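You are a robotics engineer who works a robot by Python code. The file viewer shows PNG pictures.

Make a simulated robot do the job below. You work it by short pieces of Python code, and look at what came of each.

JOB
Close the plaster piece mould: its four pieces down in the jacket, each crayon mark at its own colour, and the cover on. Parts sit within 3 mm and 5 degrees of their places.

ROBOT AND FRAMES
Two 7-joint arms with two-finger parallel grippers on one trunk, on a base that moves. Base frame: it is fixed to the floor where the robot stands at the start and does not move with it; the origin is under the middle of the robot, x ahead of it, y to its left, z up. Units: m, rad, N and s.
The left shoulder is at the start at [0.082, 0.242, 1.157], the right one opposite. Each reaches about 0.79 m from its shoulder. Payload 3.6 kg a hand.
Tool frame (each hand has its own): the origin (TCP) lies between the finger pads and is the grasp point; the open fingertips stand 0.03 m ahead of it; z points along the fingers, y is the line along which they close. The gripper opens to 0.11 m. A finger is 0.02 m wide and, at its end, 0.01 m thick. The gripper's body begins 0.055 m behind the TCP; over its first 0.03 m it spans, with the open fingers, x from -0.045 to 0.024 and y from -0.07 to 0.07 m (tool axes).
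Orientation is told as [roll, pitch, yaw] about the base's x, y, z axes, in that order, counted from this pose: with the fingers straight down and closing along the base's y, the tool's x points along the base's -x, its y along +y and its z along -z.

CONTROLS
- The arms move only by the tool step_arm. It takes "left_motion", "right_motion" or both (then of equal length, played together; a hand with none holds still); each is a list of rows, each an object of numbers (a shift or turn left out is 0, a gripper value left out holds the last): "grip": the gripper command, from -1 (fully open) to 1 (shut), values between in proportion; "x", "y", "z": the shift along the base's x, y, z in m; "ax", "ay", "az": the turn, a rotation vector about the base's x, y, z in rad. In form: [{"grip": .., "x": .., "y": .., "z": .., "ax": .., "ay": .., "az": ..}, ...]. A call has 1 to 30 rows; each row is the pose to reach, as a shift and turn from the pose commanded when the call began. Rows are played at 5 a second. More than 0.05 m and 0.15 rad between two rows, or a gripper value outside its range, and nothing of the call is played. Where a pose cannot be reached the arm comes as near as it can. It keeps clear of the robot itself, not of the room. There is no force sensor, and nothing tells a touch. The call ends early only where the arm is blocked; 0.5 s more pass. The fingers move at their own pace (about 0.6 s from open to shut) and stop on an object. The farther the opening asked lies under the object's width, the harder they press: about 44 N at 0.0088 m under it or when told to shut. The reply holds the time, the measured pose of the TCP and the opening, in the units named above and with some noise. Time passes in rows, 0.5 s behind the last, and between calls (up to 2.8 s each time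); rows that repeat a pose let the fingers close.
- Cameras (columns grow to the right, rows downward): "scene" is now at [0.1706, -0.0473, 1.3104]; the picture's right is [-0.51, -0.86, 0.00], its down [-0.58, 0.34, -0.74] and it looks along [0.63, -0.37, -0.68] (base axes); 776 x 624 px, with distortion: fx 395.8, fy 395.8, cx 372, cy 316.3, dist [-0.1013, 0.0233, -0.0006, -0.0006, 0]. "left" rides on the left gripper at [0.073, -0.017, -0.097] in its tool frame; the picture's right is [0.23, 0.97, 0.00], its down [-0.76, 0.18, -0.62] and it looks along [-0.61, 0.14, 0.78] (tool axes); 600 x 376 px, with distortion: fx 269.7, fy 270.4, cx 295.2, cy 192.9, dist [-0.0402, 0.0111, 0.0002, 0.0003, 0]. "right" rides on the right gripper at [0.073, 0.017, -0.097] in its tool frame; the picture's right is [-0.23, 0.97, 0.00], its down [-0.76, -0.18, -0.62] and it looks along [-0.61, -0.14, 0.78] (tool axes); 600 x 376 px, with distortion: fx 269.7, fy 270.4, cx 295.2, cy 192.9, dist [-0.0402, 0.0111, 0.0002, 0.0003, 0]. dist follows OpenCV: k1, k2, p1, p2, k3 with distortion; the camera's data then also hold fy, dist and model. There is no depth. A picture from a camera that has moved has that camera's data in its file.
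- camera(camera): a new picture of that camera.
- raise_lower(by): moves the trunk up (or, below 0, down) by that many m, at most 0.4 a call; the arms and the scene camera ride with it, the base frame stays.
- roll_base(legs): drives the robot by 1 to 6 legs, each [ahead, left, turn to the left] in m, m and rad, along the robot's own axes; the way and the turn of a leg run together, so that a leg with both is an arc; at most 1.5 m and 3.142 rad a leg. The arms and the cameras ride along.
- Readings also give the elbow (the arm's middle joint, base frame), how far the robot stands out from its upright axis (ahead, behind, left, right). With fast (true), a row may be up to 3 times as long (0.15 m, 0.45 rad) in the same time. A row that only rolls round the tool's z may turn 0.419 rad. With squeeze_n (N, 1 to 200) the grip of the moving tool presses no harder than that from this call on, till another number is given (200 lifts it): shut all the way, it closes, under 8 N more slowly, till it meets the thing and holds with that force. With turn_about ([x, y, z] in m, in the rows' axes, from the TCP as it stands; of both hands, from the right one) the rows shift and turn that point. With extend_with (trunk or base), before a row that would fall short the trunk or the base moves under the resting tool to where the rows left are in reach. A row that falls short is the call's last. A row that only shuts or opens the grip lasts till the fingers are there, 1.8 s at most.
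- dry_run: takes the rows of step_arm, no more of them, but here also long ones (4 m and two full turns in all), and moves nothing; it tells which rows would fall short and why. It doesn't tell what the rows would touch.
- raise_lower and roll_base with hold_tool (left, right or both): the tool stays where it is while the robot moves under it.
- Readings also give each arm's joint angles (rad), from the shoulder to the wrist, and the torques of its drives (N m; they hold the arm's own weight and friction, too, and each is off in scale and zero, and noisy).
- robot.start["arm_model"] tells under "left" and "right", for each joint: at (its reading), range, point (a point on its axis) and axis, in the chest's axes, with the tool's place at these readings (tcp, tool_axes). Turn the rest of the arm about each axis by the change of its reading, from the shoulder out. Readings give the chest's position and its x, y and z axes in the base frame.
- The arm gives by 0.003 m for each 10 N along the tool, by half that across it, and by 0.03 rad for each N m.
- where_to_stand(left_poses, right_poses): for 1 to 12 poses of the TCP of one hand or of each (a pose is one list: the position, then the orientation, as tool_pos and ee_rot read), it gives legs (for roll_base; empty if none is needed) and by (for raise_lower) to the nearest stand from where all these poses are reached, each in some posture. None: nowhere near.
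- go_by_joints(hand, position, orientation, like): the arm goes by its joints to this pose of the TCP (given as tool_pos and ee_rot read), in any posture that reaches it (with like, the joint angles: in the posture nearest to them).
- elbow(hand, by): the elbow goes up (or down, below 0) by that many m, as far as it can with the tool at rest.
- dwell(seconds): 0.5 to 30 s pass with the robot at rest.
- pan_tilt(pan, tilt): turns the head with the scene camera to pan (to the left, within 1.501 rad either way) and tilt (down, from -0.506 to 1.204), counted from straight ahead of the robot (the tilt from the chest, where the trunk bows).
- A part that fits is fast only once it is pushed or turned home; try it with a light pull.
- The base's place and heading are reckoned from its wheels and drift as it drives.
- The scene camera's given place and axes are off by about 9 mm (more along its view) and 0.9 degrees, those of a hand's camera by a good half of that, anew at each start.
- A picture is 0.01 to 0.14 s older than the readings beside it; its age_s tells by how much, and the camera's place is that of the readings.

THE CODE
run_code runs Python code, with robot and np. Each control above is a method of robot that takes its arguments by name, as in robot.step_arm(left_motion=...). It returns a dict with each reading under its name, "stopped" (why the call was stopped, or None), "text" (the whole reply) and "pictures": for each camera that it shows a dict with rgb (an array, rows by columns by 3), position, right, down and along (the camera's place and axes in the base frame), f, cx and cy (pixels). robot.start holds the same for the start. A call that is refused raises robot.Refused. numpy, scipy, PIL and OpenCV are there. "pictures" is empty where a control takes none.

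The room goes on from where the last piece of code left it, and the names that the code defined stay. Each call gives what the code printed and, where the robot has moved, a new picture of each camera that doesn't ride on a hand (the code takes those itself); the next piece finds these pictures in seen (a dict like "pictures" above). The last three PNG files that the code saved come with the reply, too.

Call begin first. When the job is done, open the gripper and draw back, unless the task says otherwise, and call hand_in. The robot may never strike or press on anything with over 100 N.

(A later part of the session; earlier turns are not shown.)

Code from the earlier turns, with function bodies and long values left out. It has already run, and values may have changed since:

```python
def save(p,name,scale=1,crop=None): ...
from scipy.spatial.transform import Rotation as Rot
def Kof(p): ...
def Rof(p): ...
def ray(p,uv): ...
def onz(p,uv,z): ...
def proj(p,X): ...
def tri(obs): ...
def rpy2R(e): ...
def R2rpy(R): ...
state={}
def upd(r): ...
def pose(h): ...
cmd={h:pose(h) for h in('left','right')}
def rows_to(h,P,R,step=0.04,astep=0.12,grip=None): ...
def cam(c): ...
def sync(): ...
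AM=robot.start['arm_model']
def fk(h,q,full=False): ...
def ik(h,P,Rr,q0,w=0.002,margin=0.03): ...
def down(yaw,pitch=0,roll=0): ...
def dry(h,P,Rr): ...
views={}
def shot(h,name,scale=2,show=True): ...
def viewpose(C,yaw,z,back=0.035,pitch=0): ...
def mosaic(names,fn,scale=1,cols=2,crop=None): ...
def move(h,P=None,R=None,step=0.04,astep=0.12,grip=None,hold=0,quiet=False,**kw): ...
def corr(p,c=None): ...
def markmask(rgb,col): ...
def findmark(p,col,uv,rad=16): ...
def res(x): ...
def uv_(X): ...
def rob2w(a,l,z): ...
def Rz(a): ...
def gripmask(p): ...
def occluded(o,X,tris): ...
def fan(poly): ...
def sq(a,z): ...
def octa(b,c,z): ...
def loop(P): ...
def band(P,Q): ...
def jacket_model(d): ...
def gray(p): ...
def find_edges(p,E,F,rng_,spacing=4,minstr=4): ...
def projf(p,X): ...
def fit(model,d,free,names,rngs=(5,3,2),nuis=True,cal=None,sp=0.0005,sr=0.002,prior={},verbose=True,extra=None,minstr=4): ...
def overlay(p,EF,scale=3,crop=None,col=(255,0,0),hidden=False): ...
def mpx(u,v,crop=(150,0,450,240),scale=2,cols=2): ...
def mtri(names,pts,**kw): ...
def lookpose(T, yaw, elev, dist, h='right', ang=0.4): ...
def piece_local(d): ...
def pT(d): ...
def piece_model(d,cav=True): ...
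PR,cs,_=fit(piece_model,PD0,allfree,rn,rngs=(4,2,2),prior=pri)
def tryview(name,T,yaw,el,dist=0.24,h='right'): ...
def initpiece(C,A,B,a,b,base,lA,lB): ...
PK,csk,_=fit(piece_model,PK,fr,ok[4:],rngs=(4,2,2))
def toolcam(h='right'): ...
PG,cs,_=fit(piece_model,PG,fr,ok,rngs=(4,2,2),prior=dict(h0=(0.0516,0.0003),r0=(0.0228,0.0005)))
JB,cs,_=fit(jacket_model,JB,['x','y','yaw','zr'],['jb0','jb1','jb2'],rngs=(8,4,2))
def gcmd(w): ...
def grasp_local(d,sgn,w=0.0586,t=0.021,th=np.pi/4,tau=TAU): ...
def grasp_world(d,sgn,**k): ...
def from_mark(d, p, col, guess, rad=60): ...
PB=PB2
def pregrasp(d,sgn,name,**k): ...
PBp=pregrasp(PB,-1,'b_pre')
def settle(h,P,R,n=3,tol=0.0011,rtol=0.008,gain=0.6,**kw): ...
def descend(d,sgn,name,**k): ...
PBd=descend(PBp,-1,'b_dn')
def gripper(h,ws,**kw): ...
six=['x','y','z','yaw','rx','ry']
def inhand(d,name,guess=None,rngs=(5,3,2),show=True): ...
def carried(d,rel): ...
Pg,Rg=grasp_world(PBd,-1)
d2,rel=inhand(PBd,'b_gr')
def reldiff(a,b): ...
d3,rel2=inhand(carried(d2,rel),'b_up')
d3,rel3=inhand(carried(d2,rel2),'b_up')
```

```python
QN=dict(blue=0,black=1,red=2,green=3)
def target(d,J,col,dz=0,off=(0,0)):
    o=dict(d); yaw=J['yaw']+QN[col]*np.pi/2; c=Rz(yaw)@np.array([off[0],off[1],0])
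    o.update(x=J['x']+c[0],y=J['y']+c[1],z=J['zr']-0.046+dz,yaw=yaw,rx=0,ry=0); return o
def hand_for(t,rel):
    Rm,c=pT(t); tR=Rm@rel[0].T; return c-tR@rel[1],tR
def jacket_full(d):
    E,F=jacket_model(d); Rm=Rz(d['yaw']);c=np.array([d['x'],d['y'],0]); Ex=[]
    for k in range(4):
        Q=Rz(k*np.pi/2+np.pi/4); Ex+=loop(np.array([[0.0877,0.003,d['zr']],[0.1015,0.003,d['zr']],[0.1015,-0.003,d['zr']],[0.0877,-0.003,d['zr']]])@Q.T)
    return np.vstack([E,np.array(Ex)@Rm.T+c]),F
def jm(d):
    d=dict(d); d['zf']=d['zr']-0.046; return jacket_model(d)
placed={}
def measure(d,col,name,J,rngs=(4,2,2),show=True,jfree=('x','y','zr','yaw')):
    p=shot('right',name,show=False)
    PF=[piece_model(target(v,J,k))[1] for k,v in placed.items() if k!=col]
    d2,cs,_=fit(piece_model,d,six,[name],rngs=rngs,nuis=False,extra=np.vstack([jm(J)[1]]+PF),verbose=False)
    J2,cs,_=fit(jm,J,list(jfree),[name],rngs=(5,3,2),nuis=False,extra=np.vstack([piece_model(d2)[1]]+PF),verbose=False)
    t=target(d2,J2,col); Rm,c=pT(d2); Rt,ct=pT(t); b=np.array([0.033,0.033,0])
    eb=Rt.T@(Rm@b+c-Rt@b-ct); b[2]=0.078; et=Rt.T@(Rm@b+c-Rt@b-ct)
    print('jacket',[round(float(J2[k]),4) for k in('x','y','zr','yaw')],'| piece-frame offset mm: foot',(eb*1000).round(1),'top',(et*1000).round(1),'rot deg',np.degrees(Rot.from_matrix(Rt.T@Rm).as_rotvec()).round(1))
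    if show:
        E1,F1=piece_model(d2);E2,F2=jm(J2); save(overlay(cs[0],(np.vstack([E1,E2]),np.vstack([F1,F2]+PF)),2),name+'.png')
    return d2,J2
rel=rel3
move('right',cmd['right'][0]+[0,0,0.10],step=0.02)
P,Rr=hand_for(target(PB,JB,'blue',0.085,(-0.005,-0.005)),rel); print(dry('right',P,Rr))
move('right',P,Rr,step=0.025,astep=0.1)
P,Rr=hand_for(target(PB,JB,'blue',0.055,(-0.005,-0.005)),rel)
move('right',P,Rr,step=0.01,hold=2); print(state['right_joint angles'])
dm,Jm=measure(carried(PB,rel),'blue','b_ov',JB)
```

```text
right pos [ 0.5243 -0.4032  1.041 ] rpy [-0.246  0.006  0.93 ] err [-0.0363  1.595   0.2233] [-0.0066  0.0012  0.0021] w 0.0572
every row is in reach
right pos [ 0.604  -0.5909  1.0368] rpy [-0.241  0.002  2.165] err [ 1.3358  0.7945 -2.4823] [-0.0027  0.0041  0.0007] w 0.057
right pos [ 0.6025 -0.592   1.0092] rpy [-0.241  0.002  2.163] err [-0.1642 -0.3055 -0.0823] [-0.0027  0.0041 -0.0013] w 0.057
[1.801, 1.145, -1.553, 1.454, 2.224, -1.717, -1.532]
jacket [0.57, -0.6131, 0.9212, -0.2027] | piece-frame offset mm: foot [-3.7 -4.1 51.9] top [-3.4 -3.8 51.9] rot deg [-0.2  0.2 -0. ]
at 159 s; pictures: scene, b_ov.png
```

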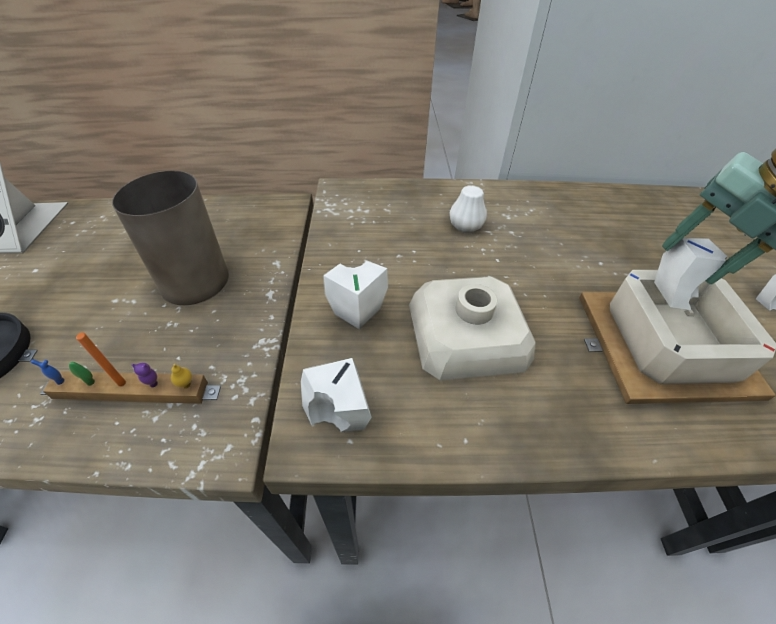

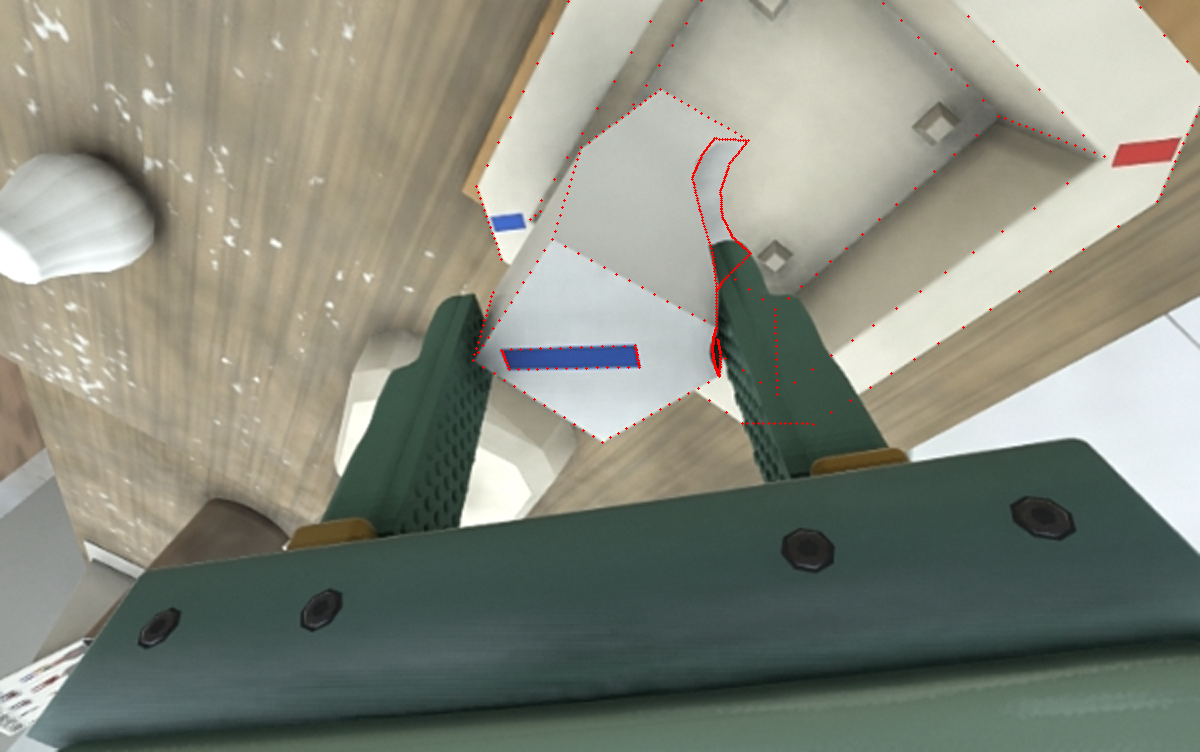

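```python
def servo(dm,Jm,col,dz,off,name,step=0.005,rotgain=1.0,show=True):
    t=target(dm,Jm,col,dz,off); Rm,c=pT(dm); Rt,ct=pT(t); b=np.array([0.033,0.033,0.02])
    dR=Rot.from_rotvec(rotgain*Rot.from_matrix(Rt@Rm.T).as_rotvec()).as_matrix()
    P0,Q0=cmd['right']; tp=pose('right')[0]; pb=Rm@b+c; pt=Rt@b+ct
    dP=(pt+dR@(tp-pb))-tp
    tp0,tR0=pose('right'); rel_=(tR0.T@Rm,tR0.T@(c-tp0))
    move('right',P0+dP,dR@Q0,step=step,astep=0.02,hold=2,quiet=True)
    print('hand err mm',((pose('right')[0]-cmd['right'][0])*1000).round(1),'w',state['right_width'],'tq',state['right_joint torques'])
    return measure(carried(dm,rel_),col,name,Jm,show=show)
dm,Jm=servo(dm,Jm,'blue',0.020,(-0.002,-0.002),'b_1',show=False)
dm,Jm=servo(dm,Jm,'blue',0.008,(-0.0005,-0.0005),'b_2',step=0.003)
```

```text
hand err mm [ 1.1  1.5 -2.1] w 0.057 tq [9.87, 0.95, 9.72, -0.2, 0.11, 0.23, -0.02]
jacket [0.5691, -0.6154, 0.9213, -0.2051] | piece-frame offset mm: foot [-1.5 -1.1 19.2] top [-1.9 -1.4 19.2] rot deg [ 0.2 -0.3  0.1]
hand err mm [ 0.1  0.2 -1. ] w 0.057 tq [9.27, 0.78, 9.61, -0.31, 0.02, 0.38, -0.04]
jacket [0.5692, -0.6141, 0.9221, -0.2024] | piece-frame offset mm: foot [-0.6 -0.4  8.7] top [-0.2 -0.1  8.7] rot deg [-0.2  0.3 -0. ]
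at 163 s; pictures: scene, b_2.png
```

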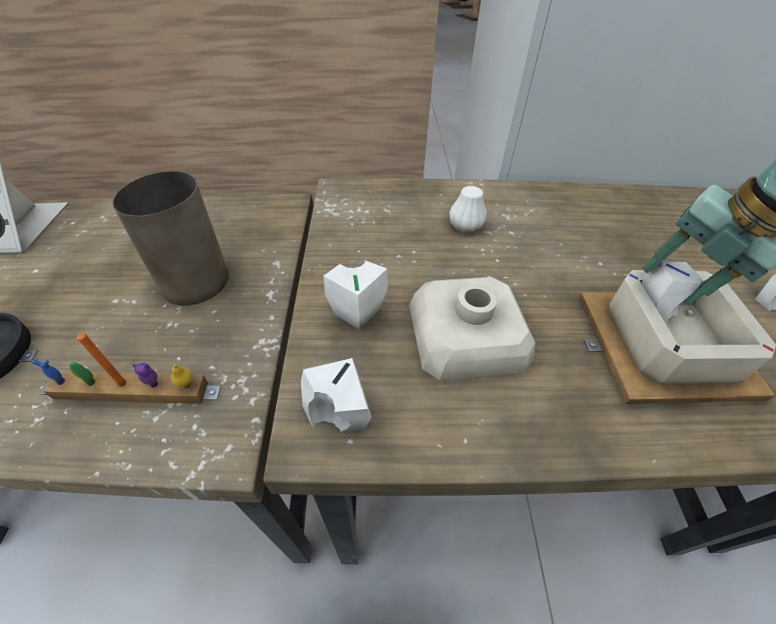

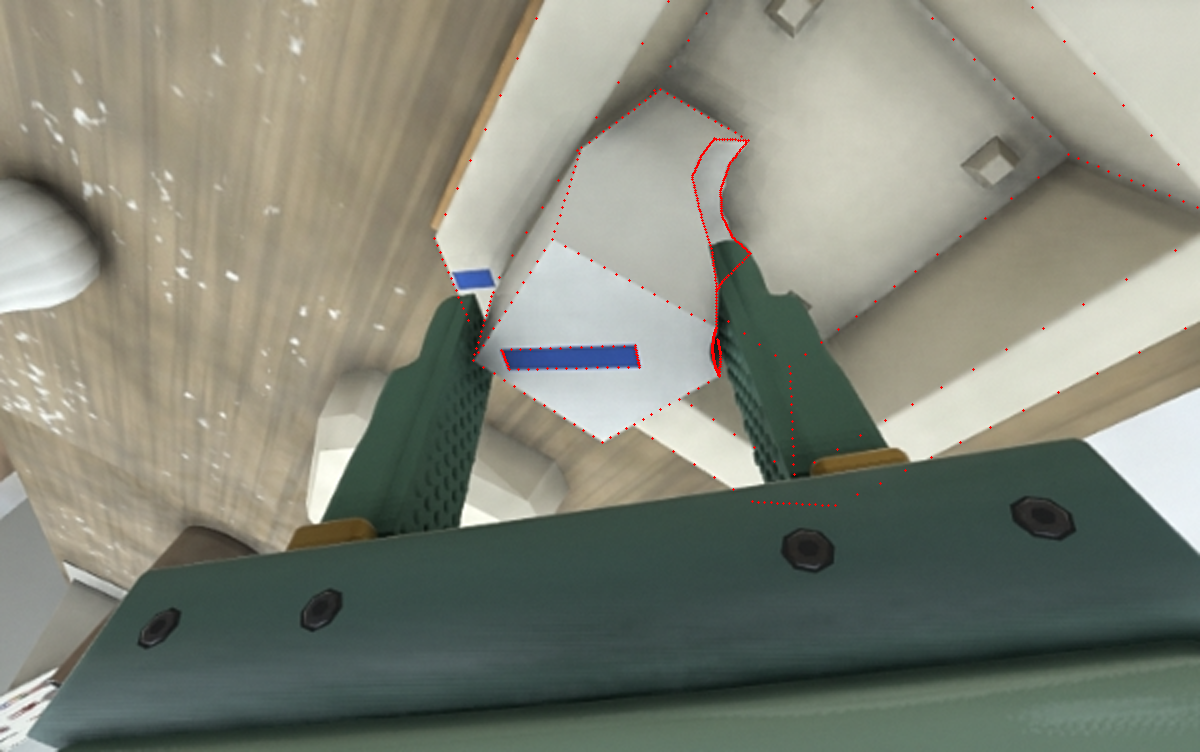

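```python
dm,Jm=servo(dm,Jm,'blue',0.003,(0,0),'b_3',step=0.002,rotgain=0.3,show=False)
dm,Jm=servo(dm,Jm,'blue',0.0,(0,0),'b_4',step=0.001,rotgain=0.3,show=False)
dm,Jm=servo(dm,Jm,'blue',-0.0015,(0,0),'b_5',step=0.001,rotgain=0.0)
```

```text
hand err mm [-0.1  1.1 -1. ] w 0.057 tq [10.08, 0.47, 9.57, -0.29, 0.12, 0.24, 0.03]
jacket [0.5683, -0.6144, 0.9219, -0.2037] | piece-frame offset mm: foot [-0.7 -0.6  2.6] top [-0.2 -0.5  2.6] rot deg [-0.1  0.4 -0. ]
hand err mm [-0.8  0.6 -1.5] w 0.057 tq [9.82, 0.45, 9.48, -0.15, 0.03, 0.34, 0.01]
jacket [0.5688, -0.6144, 0.9221, -0.204] | piece-frame offset mm: foot [ 0.2  0.8 -0.2] top [ 0.3  0.6 -0.2] rot deg [0.2 0.1 0. ]
hand err mm [ 0.3  1.7 -1.6] w 0.057 tq [8.98, 1.64, 8.49, -0.14, -0.12, 0.02, 0.0]
jacket [0.5692, -0.6144, 0.9228, -0.2043] | piece-frame offset mm: foot [ 0.   0.6 -1.2] top [-0.1  0.4 -1.2] rot deg [ 0.1 -0.1 -0. ]
at 166 s; pictures: scene, b_5.png
```

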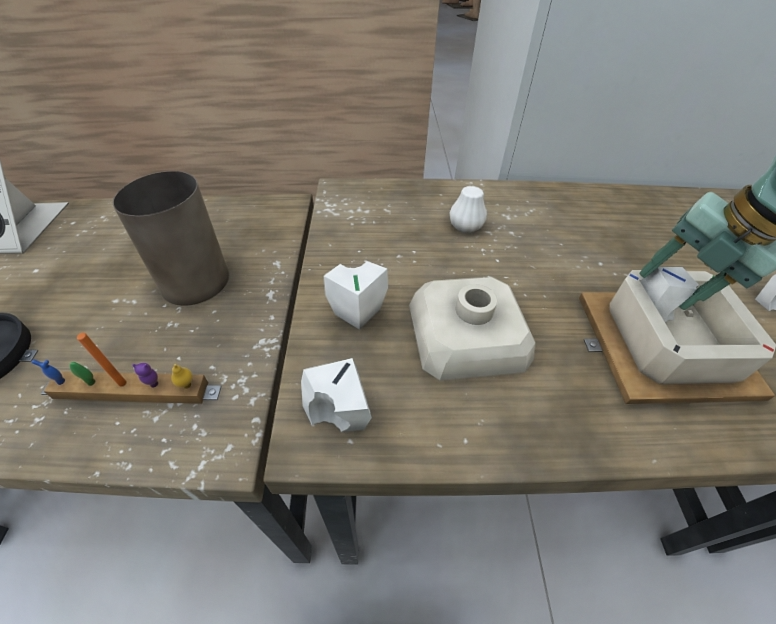

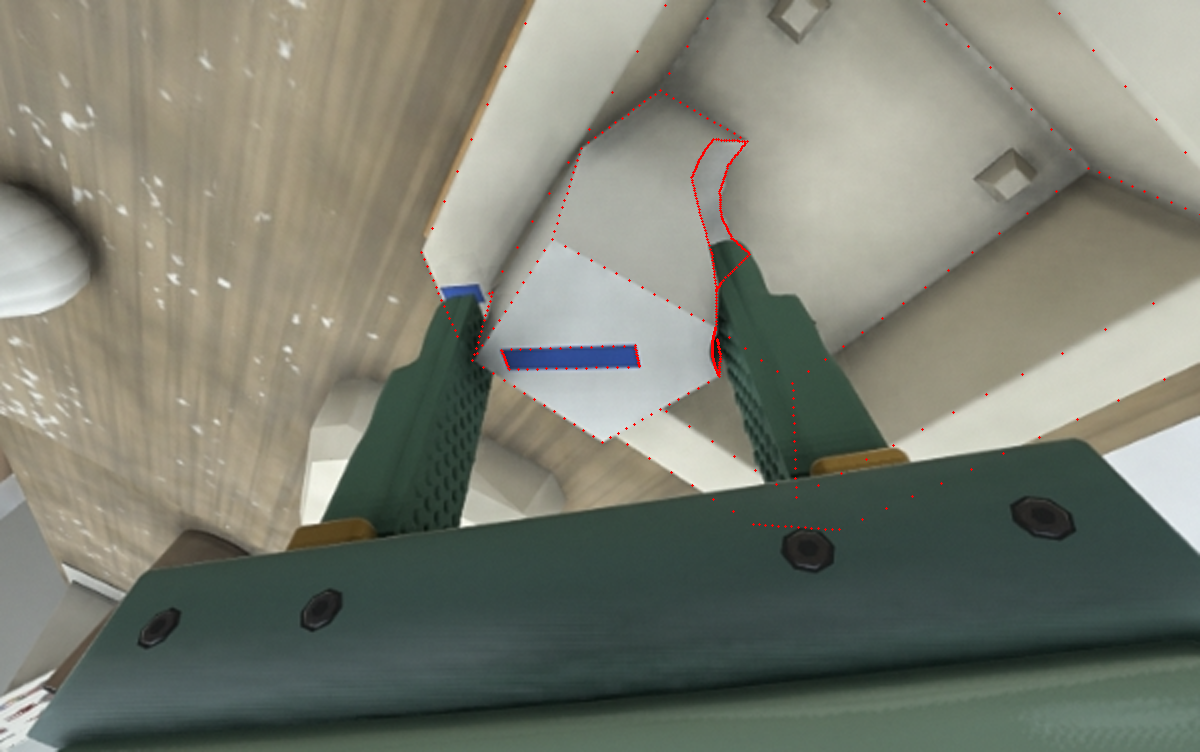

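```python
def release(dm,Jm,col,name,w=0.074):
    gripper('right',[0.056,0.058,0.061,0.065,0.070,w,w])
    d2,J2=measure(dm,col,name+'_open',Jm,show=False)
    P,Rr=cmd['right']; move('right',P-0.03*Rr[:,2],Rr,step=0.006,quiet=True); move('right',P-0.075*Rr[:,2],Rr,step=0.015,hold=1,quiet=True)
    return measure(d2,col,name+'_back',J2)
dm,Jm=release(dm,Jm,'blue','b')
placed['blue']=PB
```

```text
w 0.0742 None
jacket [0.5698, -0.6148, 0.9216, -0.2048] | piece-frame offset mm: foot [-0.2  0.8 -1.1] top [-0.2  0.6 -1.1] rot deg [ 0.1 -0.   0. ]
jacket [0.5701, -0.6147, 0.9213, -0.2029] | piece-frame offset mm: foot [-0.1  0.8 -1.6] top [-0.1  0.6 -1.6] rot deg [0.2 0.  0.1]
at 170 s; pictures: scene, b_back.png
```

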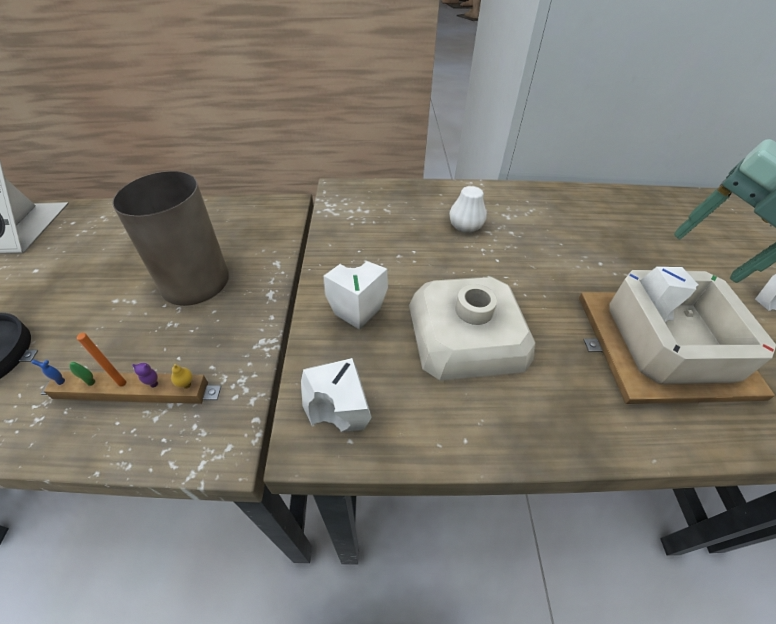

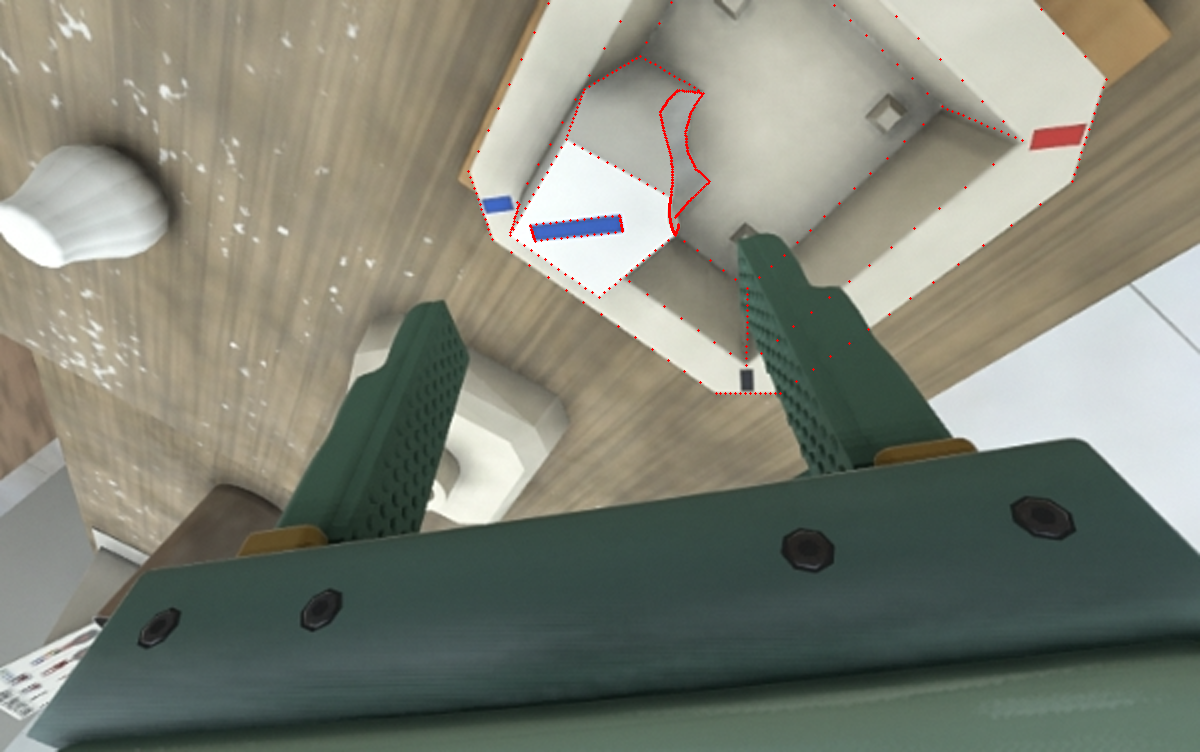

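```python
move('right',cmd['right'][0]+[0,0,0.04])
q0=np.array(state['right_joint angles'])
def ikfree(P,Rr,q7):
    q=q0.copy(); q[6]=q7
    old=AM['right']['range'][6]; AM['right']['range'][6]=[-7,7]
    q,e=ik('right',P,Rr,q); AM['right']['range'][6]=old; return q,round(e,4)
for nme,d in(('black',PK),('green',PG),('red',PR)):
    for sgn in(-1,1):
        for lab,dd in(('pick',d),('place',target(d,JB,nme))):
            P,Rr=grasp_world(dd,sgn); psi=R2rpy(Rr)[2]
            q7=(0.9-psi+np.pi)%(2*np.pi)-np.pi
            print(nme,sgn,lab,round(psi,2),*ikfree(P,Rr,q7))
```

```text
right pos [ 0.5903 -0.6002  1.0693] rpy [-0.249  0.001  2.162] err [-0.9537 -0.2487  0.0258] [ 0.0012 -0.0001 -0.002 ] w 0.0742
black -1 pick 0.87 [ 1.8027  0.0177 -1.8139  1.7516  1.9492 -1.7756  1.2401] 0.0
black -1 place -2.56 [ 1.7308  1.1265 -1.6292  1.4393  2.4411 -1.9748 -2.9649] 0.0
black 1 pick -2.27 [ 1.8027  0.0175 -1.8139  1.7513  1.9492 -1.7755 -1.9016] 0.0
black 1 place 0.58 [ 1.7308  1.1267 -1.6292  1.4393  2.441  -1.9747  0.1765] 0.0
green -1 pick -1.64 [ 1.6385 -0.3672 -1.5998  0.2032  2.3407 -2.0622  2.7047] 0.0075
green -1 place 0.58 [ 1.7206  1.1251 -1.6131  1.4339  1.8618 -1.6814  0.0614] 0.0
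green 1 pick 1.51 [ 1.6385 -0.3671 -1.5998  0.2032  2.3406 -2.0621 -0.4371] 0.0075
green 1 place -2.56 [ 1.7206  1.1249 -1.6131  1.4339  1.8619 -1.6815 -3.08  ] 0.0
red -1 pick 0.93 [ 1.6026  0.8223 -1.5975  0.1954  2.0484 -1.2372 -1.4228] 0.0518
red -1 place -0.99 [ 1.781   1.1249 -1.7007  1.4379  2.2067 -2.098   1.8129] 0.0
red 1 pick -2.21 [ 1.6023  0.8222 -1.5951  0.1954  2.0463 -1.2377  1.719 ] 0.0517
red 1 place 2.15 [ 1.7809  1.1246 -1.7006  1.4374  2.2067 -2.0978 -1.329 ] 0.0
at 171 s; pictures: scene
```

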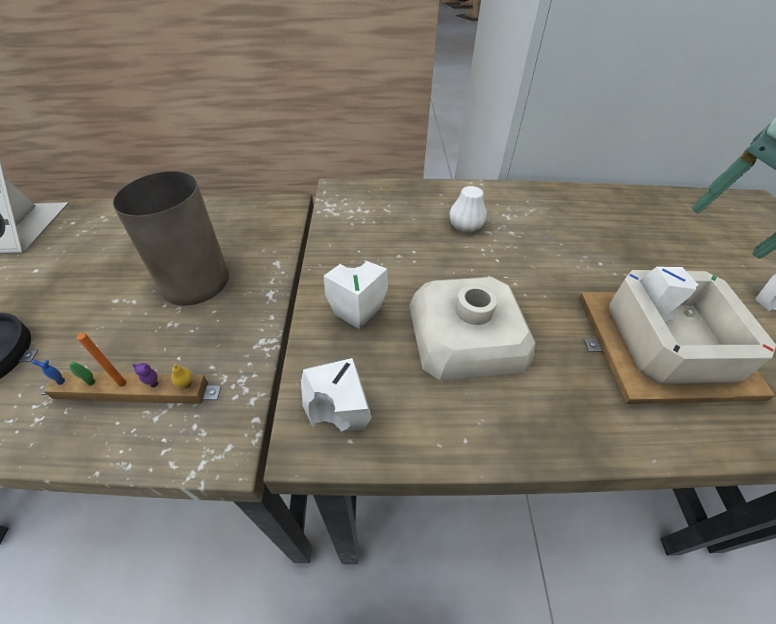

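```python
Pg,Rg=grasp_world(PK,1)
move('right',[0.58,-0.36,1.07],down(3.0),grip=gcmd(0.080))
print(dry('right',Pg-0.085*Rg[:,2],Rg))
move('right',Pg-0.13*Rg[:,2],Rg)
PKp=pregrasp(PK,1,'k_pre')
```

```text
right pos [ 0.581  -0.357   1.0671] rpy [-0.001 -0.001  3.   ] err [ 1.   3.  -2.9] [ 0.0011  0.0008 -0.    ] w 0.0801
every row is in reach
right pos [ 0.5416 -0.093   1.046 ] rpy [ 0.246  0.002 -2.274] err [-0.2558 -0.5577  0.8079] [-0.0004 -0.0036  0.0006] w 0.0801
settled err mm [0.4 1.7 0.3] [-0.003   0.0026 -0.0014] w 0.0801
n [123] rms 0.287
x 0.5299(0.0001), y -0.0820(0.0001), yaw -1.4893(0.0023)
was [0.5305, -0.0828, 0.839, -1.4892] [1.765, 0.021, -1.613, 1.778, 2.1, -2.072, -1.756]
at 179 s; pictures: scene, a.png
```

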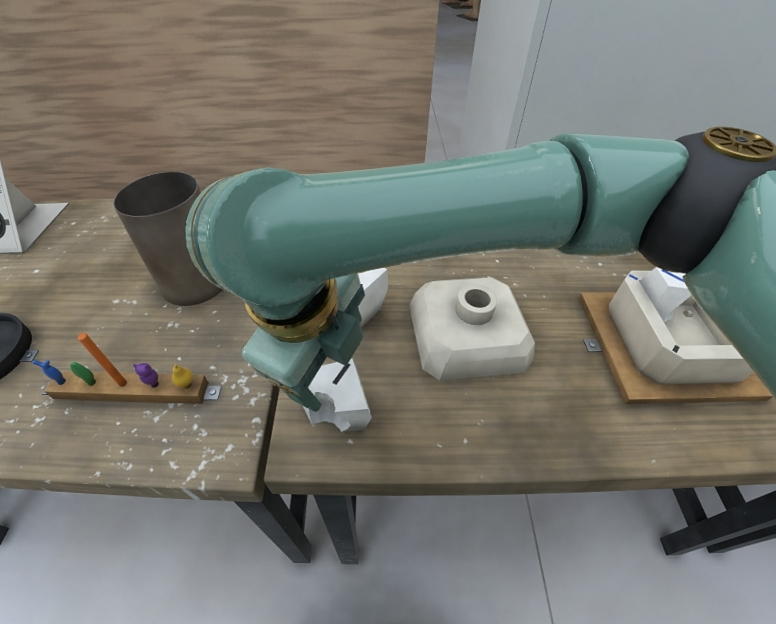

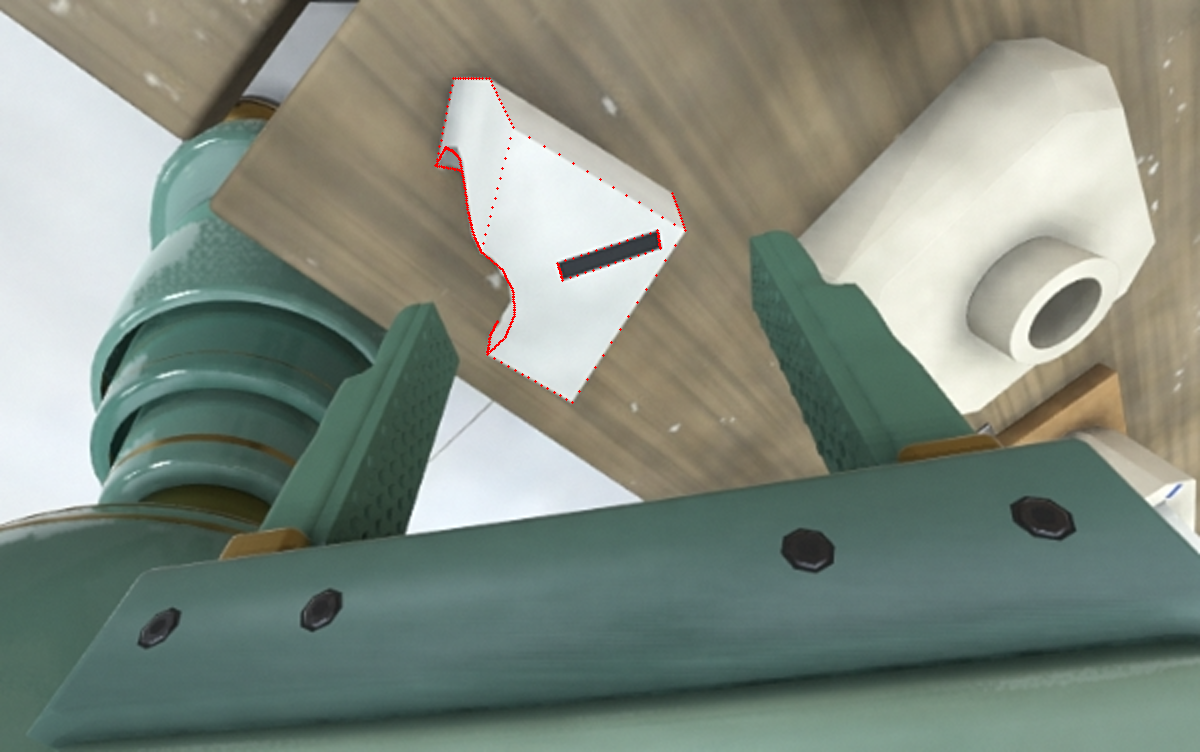

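```python
rv=[v for v in views.values() if v['hand']=='right' and 'tp' in v]
offs=np.array([v['tR'].T@(v['position']-v['tp']) for v in rv]); print(offs.mean(0),offs.std(0))
MOFF=offs.mean(0); MR=Rot.from_matrix([v['tR'].T@Rof(v) for v in rv]).mean().as_matrix()
def tool_in(p):
    tR=Rof(p)@MR.T; return p['position']-tR@MOFF,tR
def centre(d,sgn,name,**k):
    for i in range(3):
        p=shot('right',name,show=False)
        d,cs,_=fit(piece_model,d,['x','y','z','yaw'],[name],rngs=(6,3,2),nuis=False,verbose=False)
        Pg,Rg=grasp_world(d,sgn,**k); tp,tR=tool_in(p); e=Pg-tp; er=Rot.from_matrix(Rg@tR.T).as_rotvec()
        print('tool-frame err mm',(tR.T@e*1000).round(1),(tR.T@er).round(3))
        if np.linalg.norm((tR.T@e)[:2])<0.0009 and abs((tR.T@e)[2])<0.002 or i==2: break
        assert np.linalg.norm(e)<0.008
        move('right',cmd['right'][0]+0.8*e,Rot.from_rotvec(0.5*er).as_matrix()@cmd['right'][1],hold=1,quiet=True)
    save(overlay(cs[0],piece_model(d),2),'a.png'); return d
def inhand(d,name,rngs=(5,3,2),show=True):
    p=shot('right',name,show=False)
    d2,cs,_=fit(piece_model,d,six,[name],rngs=rngs,nuis=False)
    if show: save(overlay(cs[0],piece_model(d2),2),name+'.png')
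    Rm,c=pT(d2); tp,tR=tool_in(p); return d2,(tR.T@Rm,tR.T@(c-tp))
def descend(d,sgn,name,**k):
    Pg,Rg=grasp_world(d,sgn,**k)
    move('right',Pg-0.04*Rg[:,2],Rg,step=0.01,quiet=True)
    move('right',Pg,Rg,step=0.008,hold=1,quiet=True)
    return centre(d,sgn,name,**k)
PKd=descend(PKp,1,'k_dn')
gripper('right',[0.072,0.066,0.062,0.058,0.054,0.05,0.0,0.0],squeeze_n=25)
d2,rel=inhand(PKd,'k_gr')
```

```text
[ 0.0725  0.0173 -0.0971] [0.0009 0.001  0.0009]
tool-frame err mm [-2.5  1.7 -1.2] [0.004 0.002 0.001]
tool-frame err mm [-1.   0.1 -0.1] [0.001 0.002 0.   ]
tool-frame err mm [ 0.4 -0.2 -0.6] [-0.003 -0.006 -0.002]
w 0.0588 None
n [152] rms 0.325
x 0.5302(0.0003), y -0.0830(0.0001), z 0.8420(0.0002), yaw -1.4796(0.0020), rx -0.0047(0.0033), ry 0.0092(0.0021)
at 185 s; pictures: scene, a.png, k_gr.png
```

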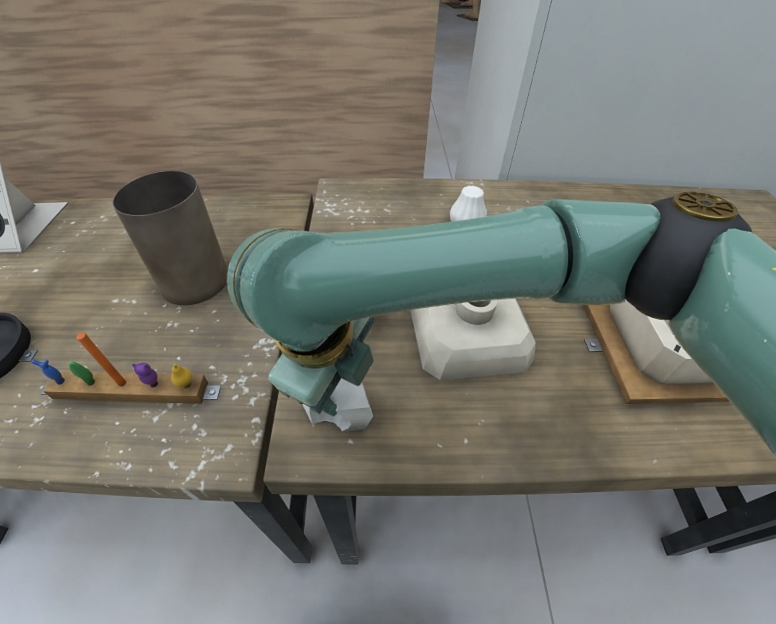

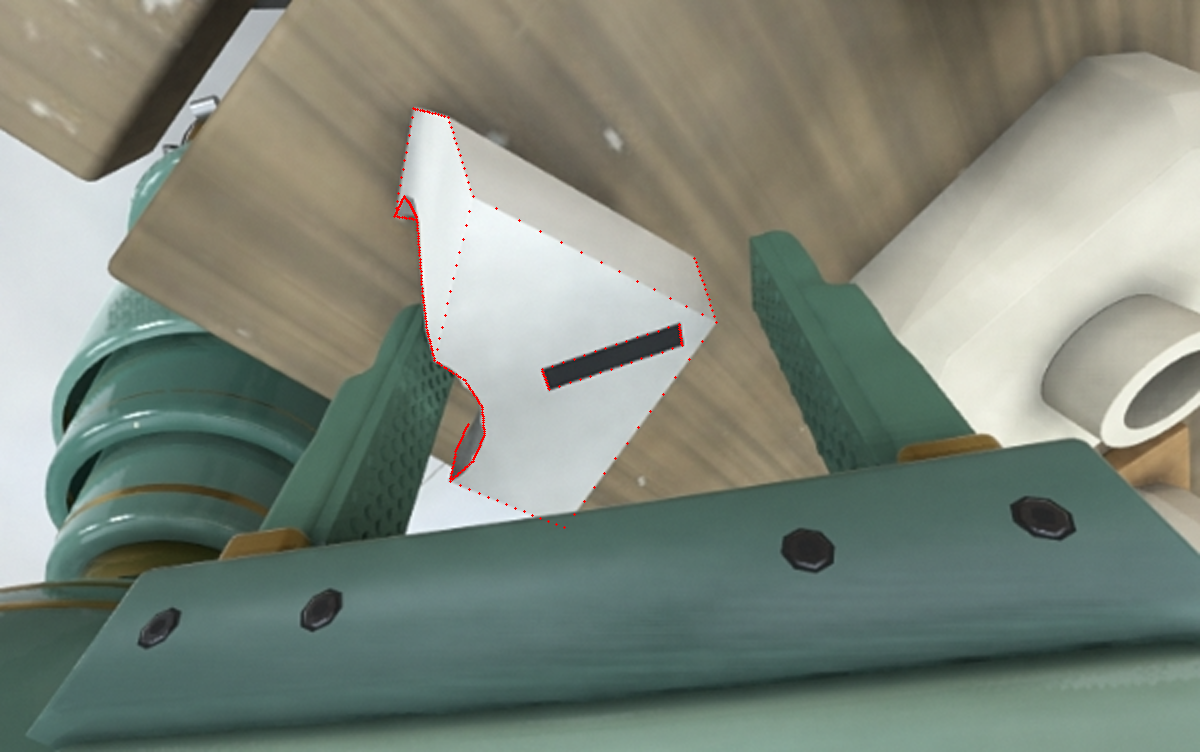

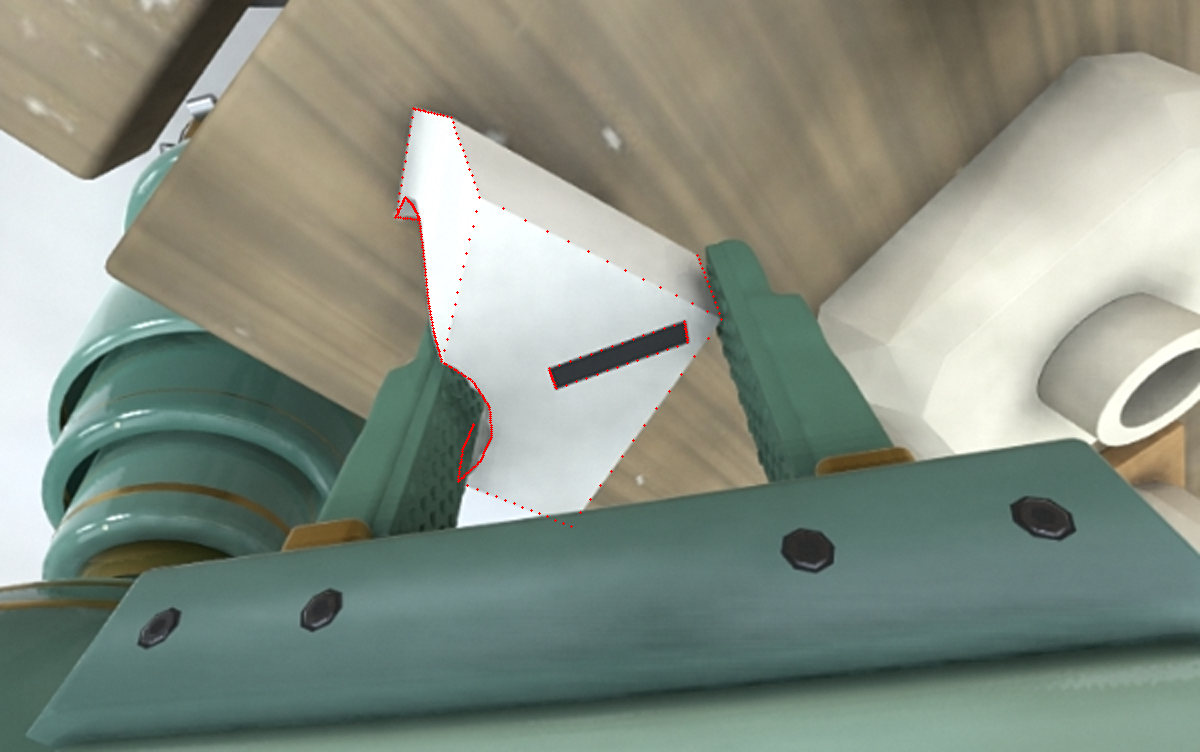

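```python
move('right',cmd['right'][0]+[0,0,0.02],step=0.005,hold=3)
d3,rel2=inhand(carried(d2,rel),'k_up',show=False); reldiff(rel,rel2); rel=rel2
move('right',cmd['right'][0]+[0,0,0.125],step=0.02)
P,Rr=hand_for(target(PK,JB,'black',0.11,(-0.005,0)),rel)
P0,Q0=cmd['right']
move('right',(P0+P)/2+[0.02,0,0],Rz(-1.7)@Q0,step=0.025,astep=0.1)
print(dry('right',P,Rr))
move('right',P,Rr,step=0.025,astep=0.1)
P,Rr=hand_for(target(PK,JB,'black',0.09,(-0.005,0)),rel)
move('right',P,Rr,step=0.01,hold=2); print(state['right_joint angles'])
dm,Jm=measure(carried(PK,rel),'black','k_ov',JB)
```

```text
right pos [ 0.5651 -0.114   0.9393] rpy [ 0.236  0.    -2.276] err [ 1.0236  0.741  -1.076 ] [ 0.0011  0.0048 -0.0013] w 0.0588
n [162] rms 0.327
x 0.5296(0.0003), y -0.0833(0.0001), z 0.8611(0.0001), yaw -1.4788(0.0019), rx -0.0106(0.0032), ry 0.0102(0.0019)
rel change: rot [ 0.0005  0.0002 -0.0004] mid-point mm [ 0. -0. -0.]
right pos [ 0.5658 -0.1141  1.065 ] rpy [ 0.236  0.    -2.274] err [ 1.7236  0.641  -0.376 ] [0.0011 0.0048 0.0007] w 0.0588
right pos [ 0.5749 -0.3464  1.0648] rpy [0.243 0.002 2.305] err [ 0.5829  1.4642 -0.1272] [-0.0016  0.0022 -0.0035] w 0.0588
every row is in reach
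right pos [ 0.546  -0.5814  1.0634] rpy [0.256 0.004 0.574] err [ 1.4422 -0.4126 -1.0784] [0.0005 0.0047 0.003 ] w 0.0588
right pos [ 0.5452 -0.5805  1.0443] rpy [0.256 0.004 0.574] err [ 0.6422  0.4874 -0.1784] [0.0005 0.0047 0.003 ] w 0.0588
[2.243, 1.061, -2.105, 1.384, 2.724, -2.042, 0.169]
jacket [0.5691, -0.6133, 0.92, -0.2035] | piece-frame offset mm: foot [-3.8 -0.8 89.7] top [-4.  -1.  89.7] rot deg [ 0.1 -0.1  0.2]
at 197 s; pictures: scene, k_ov.png
```

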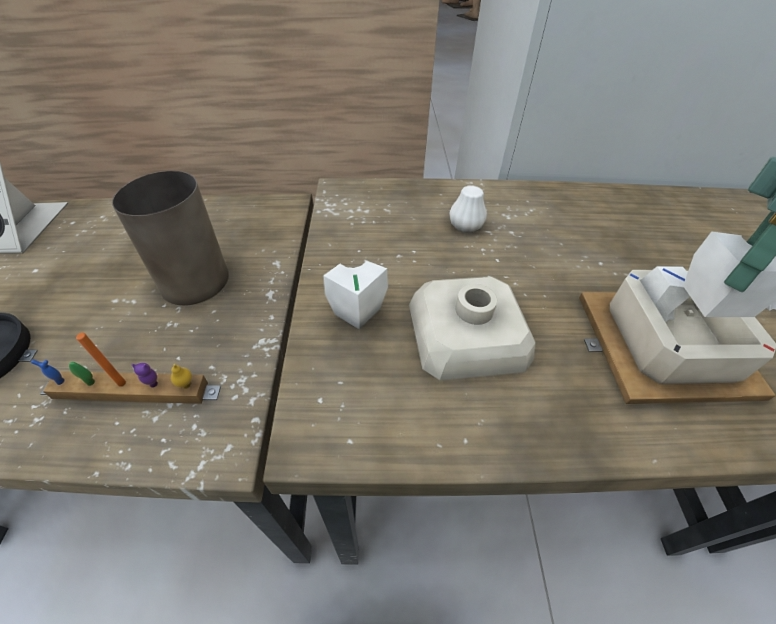

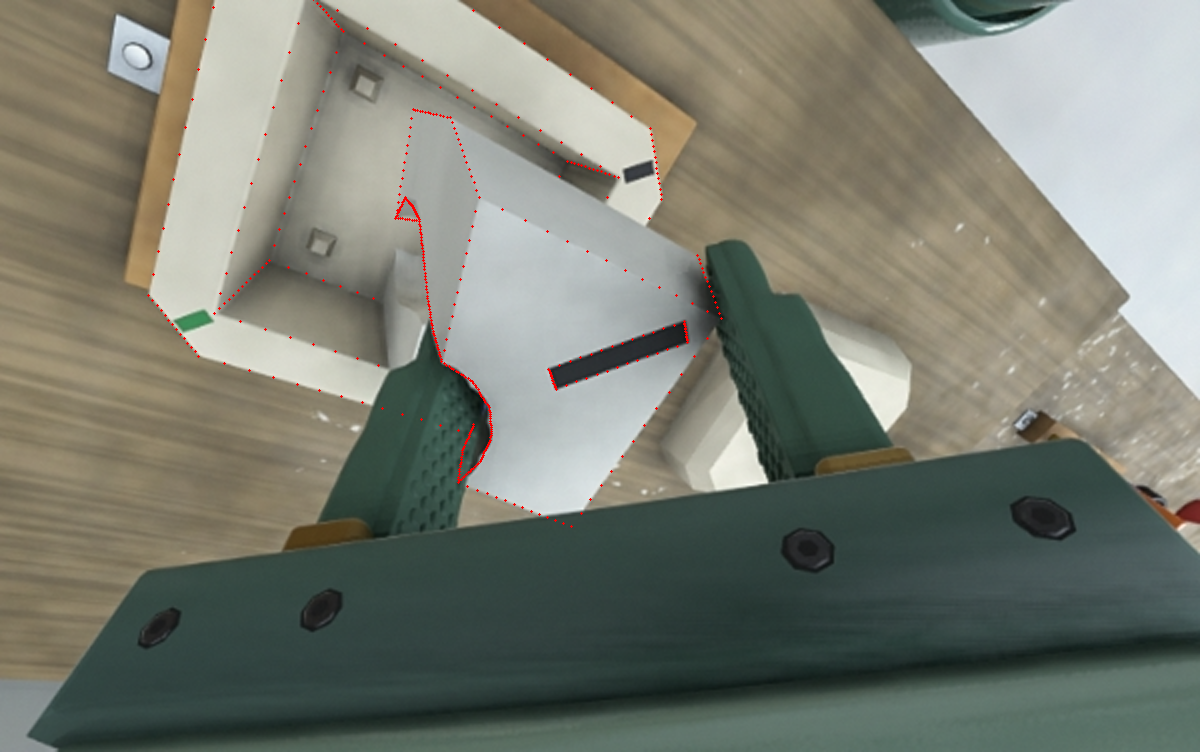

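```python
dm,Jm=servo(dm,Jm,'black',0.05,(-0.004,0.0),'k_1',step=0.008,show=False)
dm,Jm=servo(dm,Jm,'black',0.022,(-0.002,0.0),'k_2',show=False)
dm,Jm=servo(dm,Jm,'black',0.008,(-0.0006,0.0),'k_3',step=0.003,rotgain=0.5)
```

```text
hand err mm [ 0.3 -0.6 -1.2] w 0.0588 tq [10.0, -2.52, 8.82, -1.14, 0.22, 0.07, 0.04]
jacket [0.5696, -0.6138, 0.92, -0.2041] | piece-frame offset mm: foot [-3.6 -0.2 49.4] top [-3.7  0.4 49.4] rot deg [-0.4 -0.1 -0.2]
hand err mm [ 0.8  0.4 -0.1] w 0.0588 tq [9.32, -1.86, 9.21, -1.03, 0.17, 0.12, 0.0]
jacket [0.57, -0.6144, 0.9206, -0.2021] | piece-frame offset mm: foot [-2.3  0.8 22.1] top [-1.8  0.6 22.1] rot deg [ 0.2  0.3 -0.2]
hand err mm [ 0.6  0.3 -0.3] w 0.0588 tq [9.67, -1.7, 8.81, -1.27, 0.28, 0.0, -0.01]
jacket [0.571, -0.6146, 0.9215, -0.2041] | piece-frame offset mm: foot [-0.9  0.1  7.8] top [-1.  -0.5  7.8] rot deg [ 0.5 -0.1  0.5]
at 202 s; pictures: scene, k_3.png
```

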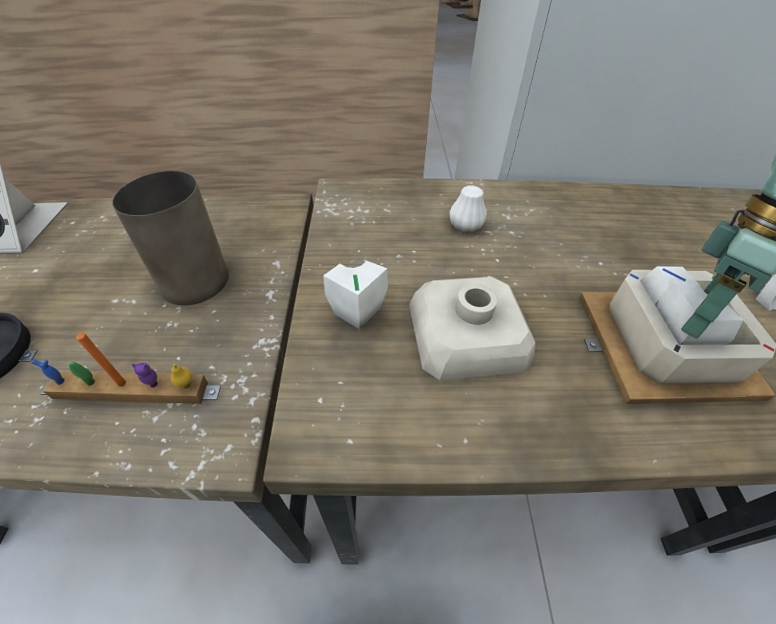

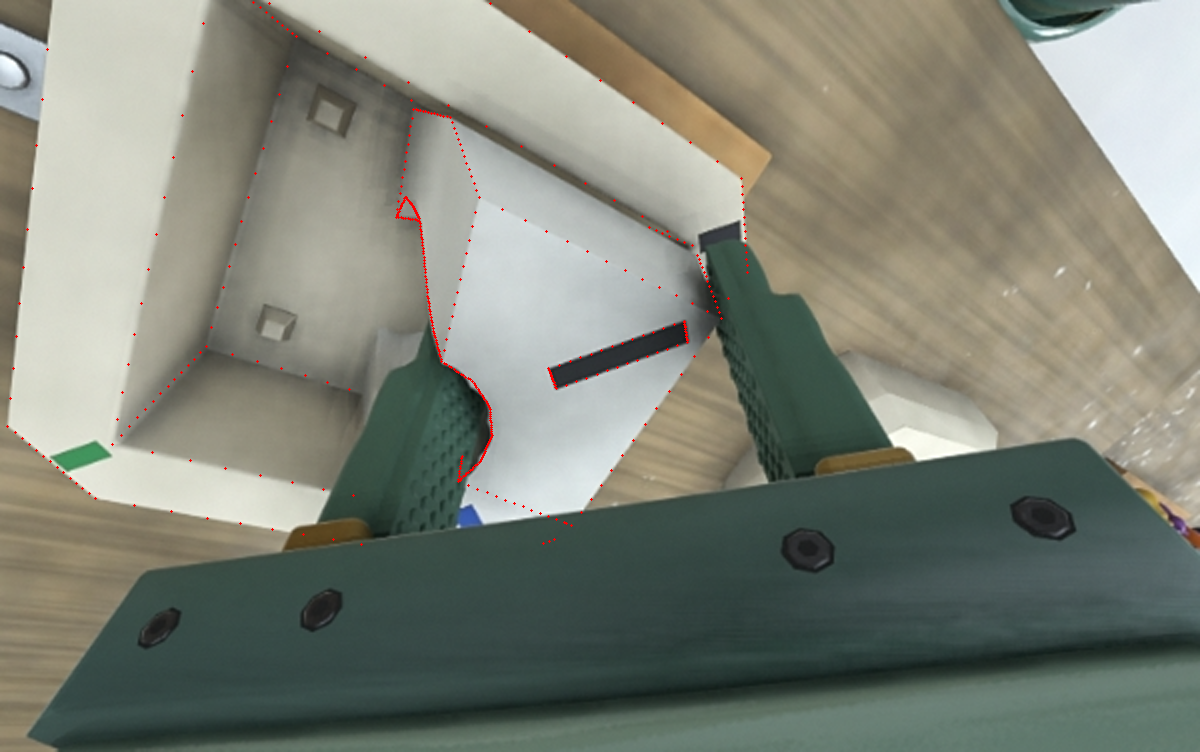

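```python
dm,Jm=servo(dm,Jm,'black',0.003,(0,0),'k_4',step=0.002,rotgain=0.4,show=False)
dm,Jm=servo(dm,Jm,'black',0.0,(0,0),'k_5',step=0.001,rotgain=0.3,show=False)
dm,Jm=servo(dm,Jm,'black',-0.0016,(0,0),'k_6',step=0.001,rotgain=0.0)
```

```text
hand err mm [ 0.6  0.1 -0.6] w 0.0588 tq [10.12, -2.18, 8.76, -1.1, 0.22, 0.08, -0.02]
jacket [0.5704, -0.6128, 0.9218, -0.2044] | piece-frame offset mm: foot [ 0.1 -0.3  3.4] top [-0.2 -0.3  3.4] rot deg [-0.  -0.2 -0. ]
hand err mm [ 1.4 -0.7 -0.2] w 0.0588 tq [9.6, -1.41, 8.73, -1.12, 0.13, 0.09, -0.02]
jacket [0.5696, -0.6141, 0.9207, -0.2012] | piece-frame offset mm: foot [1.  0.3 2.8] top [-0.4  0.2  2.8] rot deg [ 0.1 -1.   0. ]
hand err mm [ 1.2 -0.   4.1] w 0.0586 tq [6.63, -1.2, 4.65, -0.86, -0.2, -0.11, 0.0]
jacket [0.5696, -0.6142, 0.9207, -0.2013] | piece-frame offset mm: foot [0.4 1.6 3.1] top [-0.4  0.6  3.1] rot deg [ 0.8 -0.6  0.3]
at 206 s; pictures: scene, k_6.png
```

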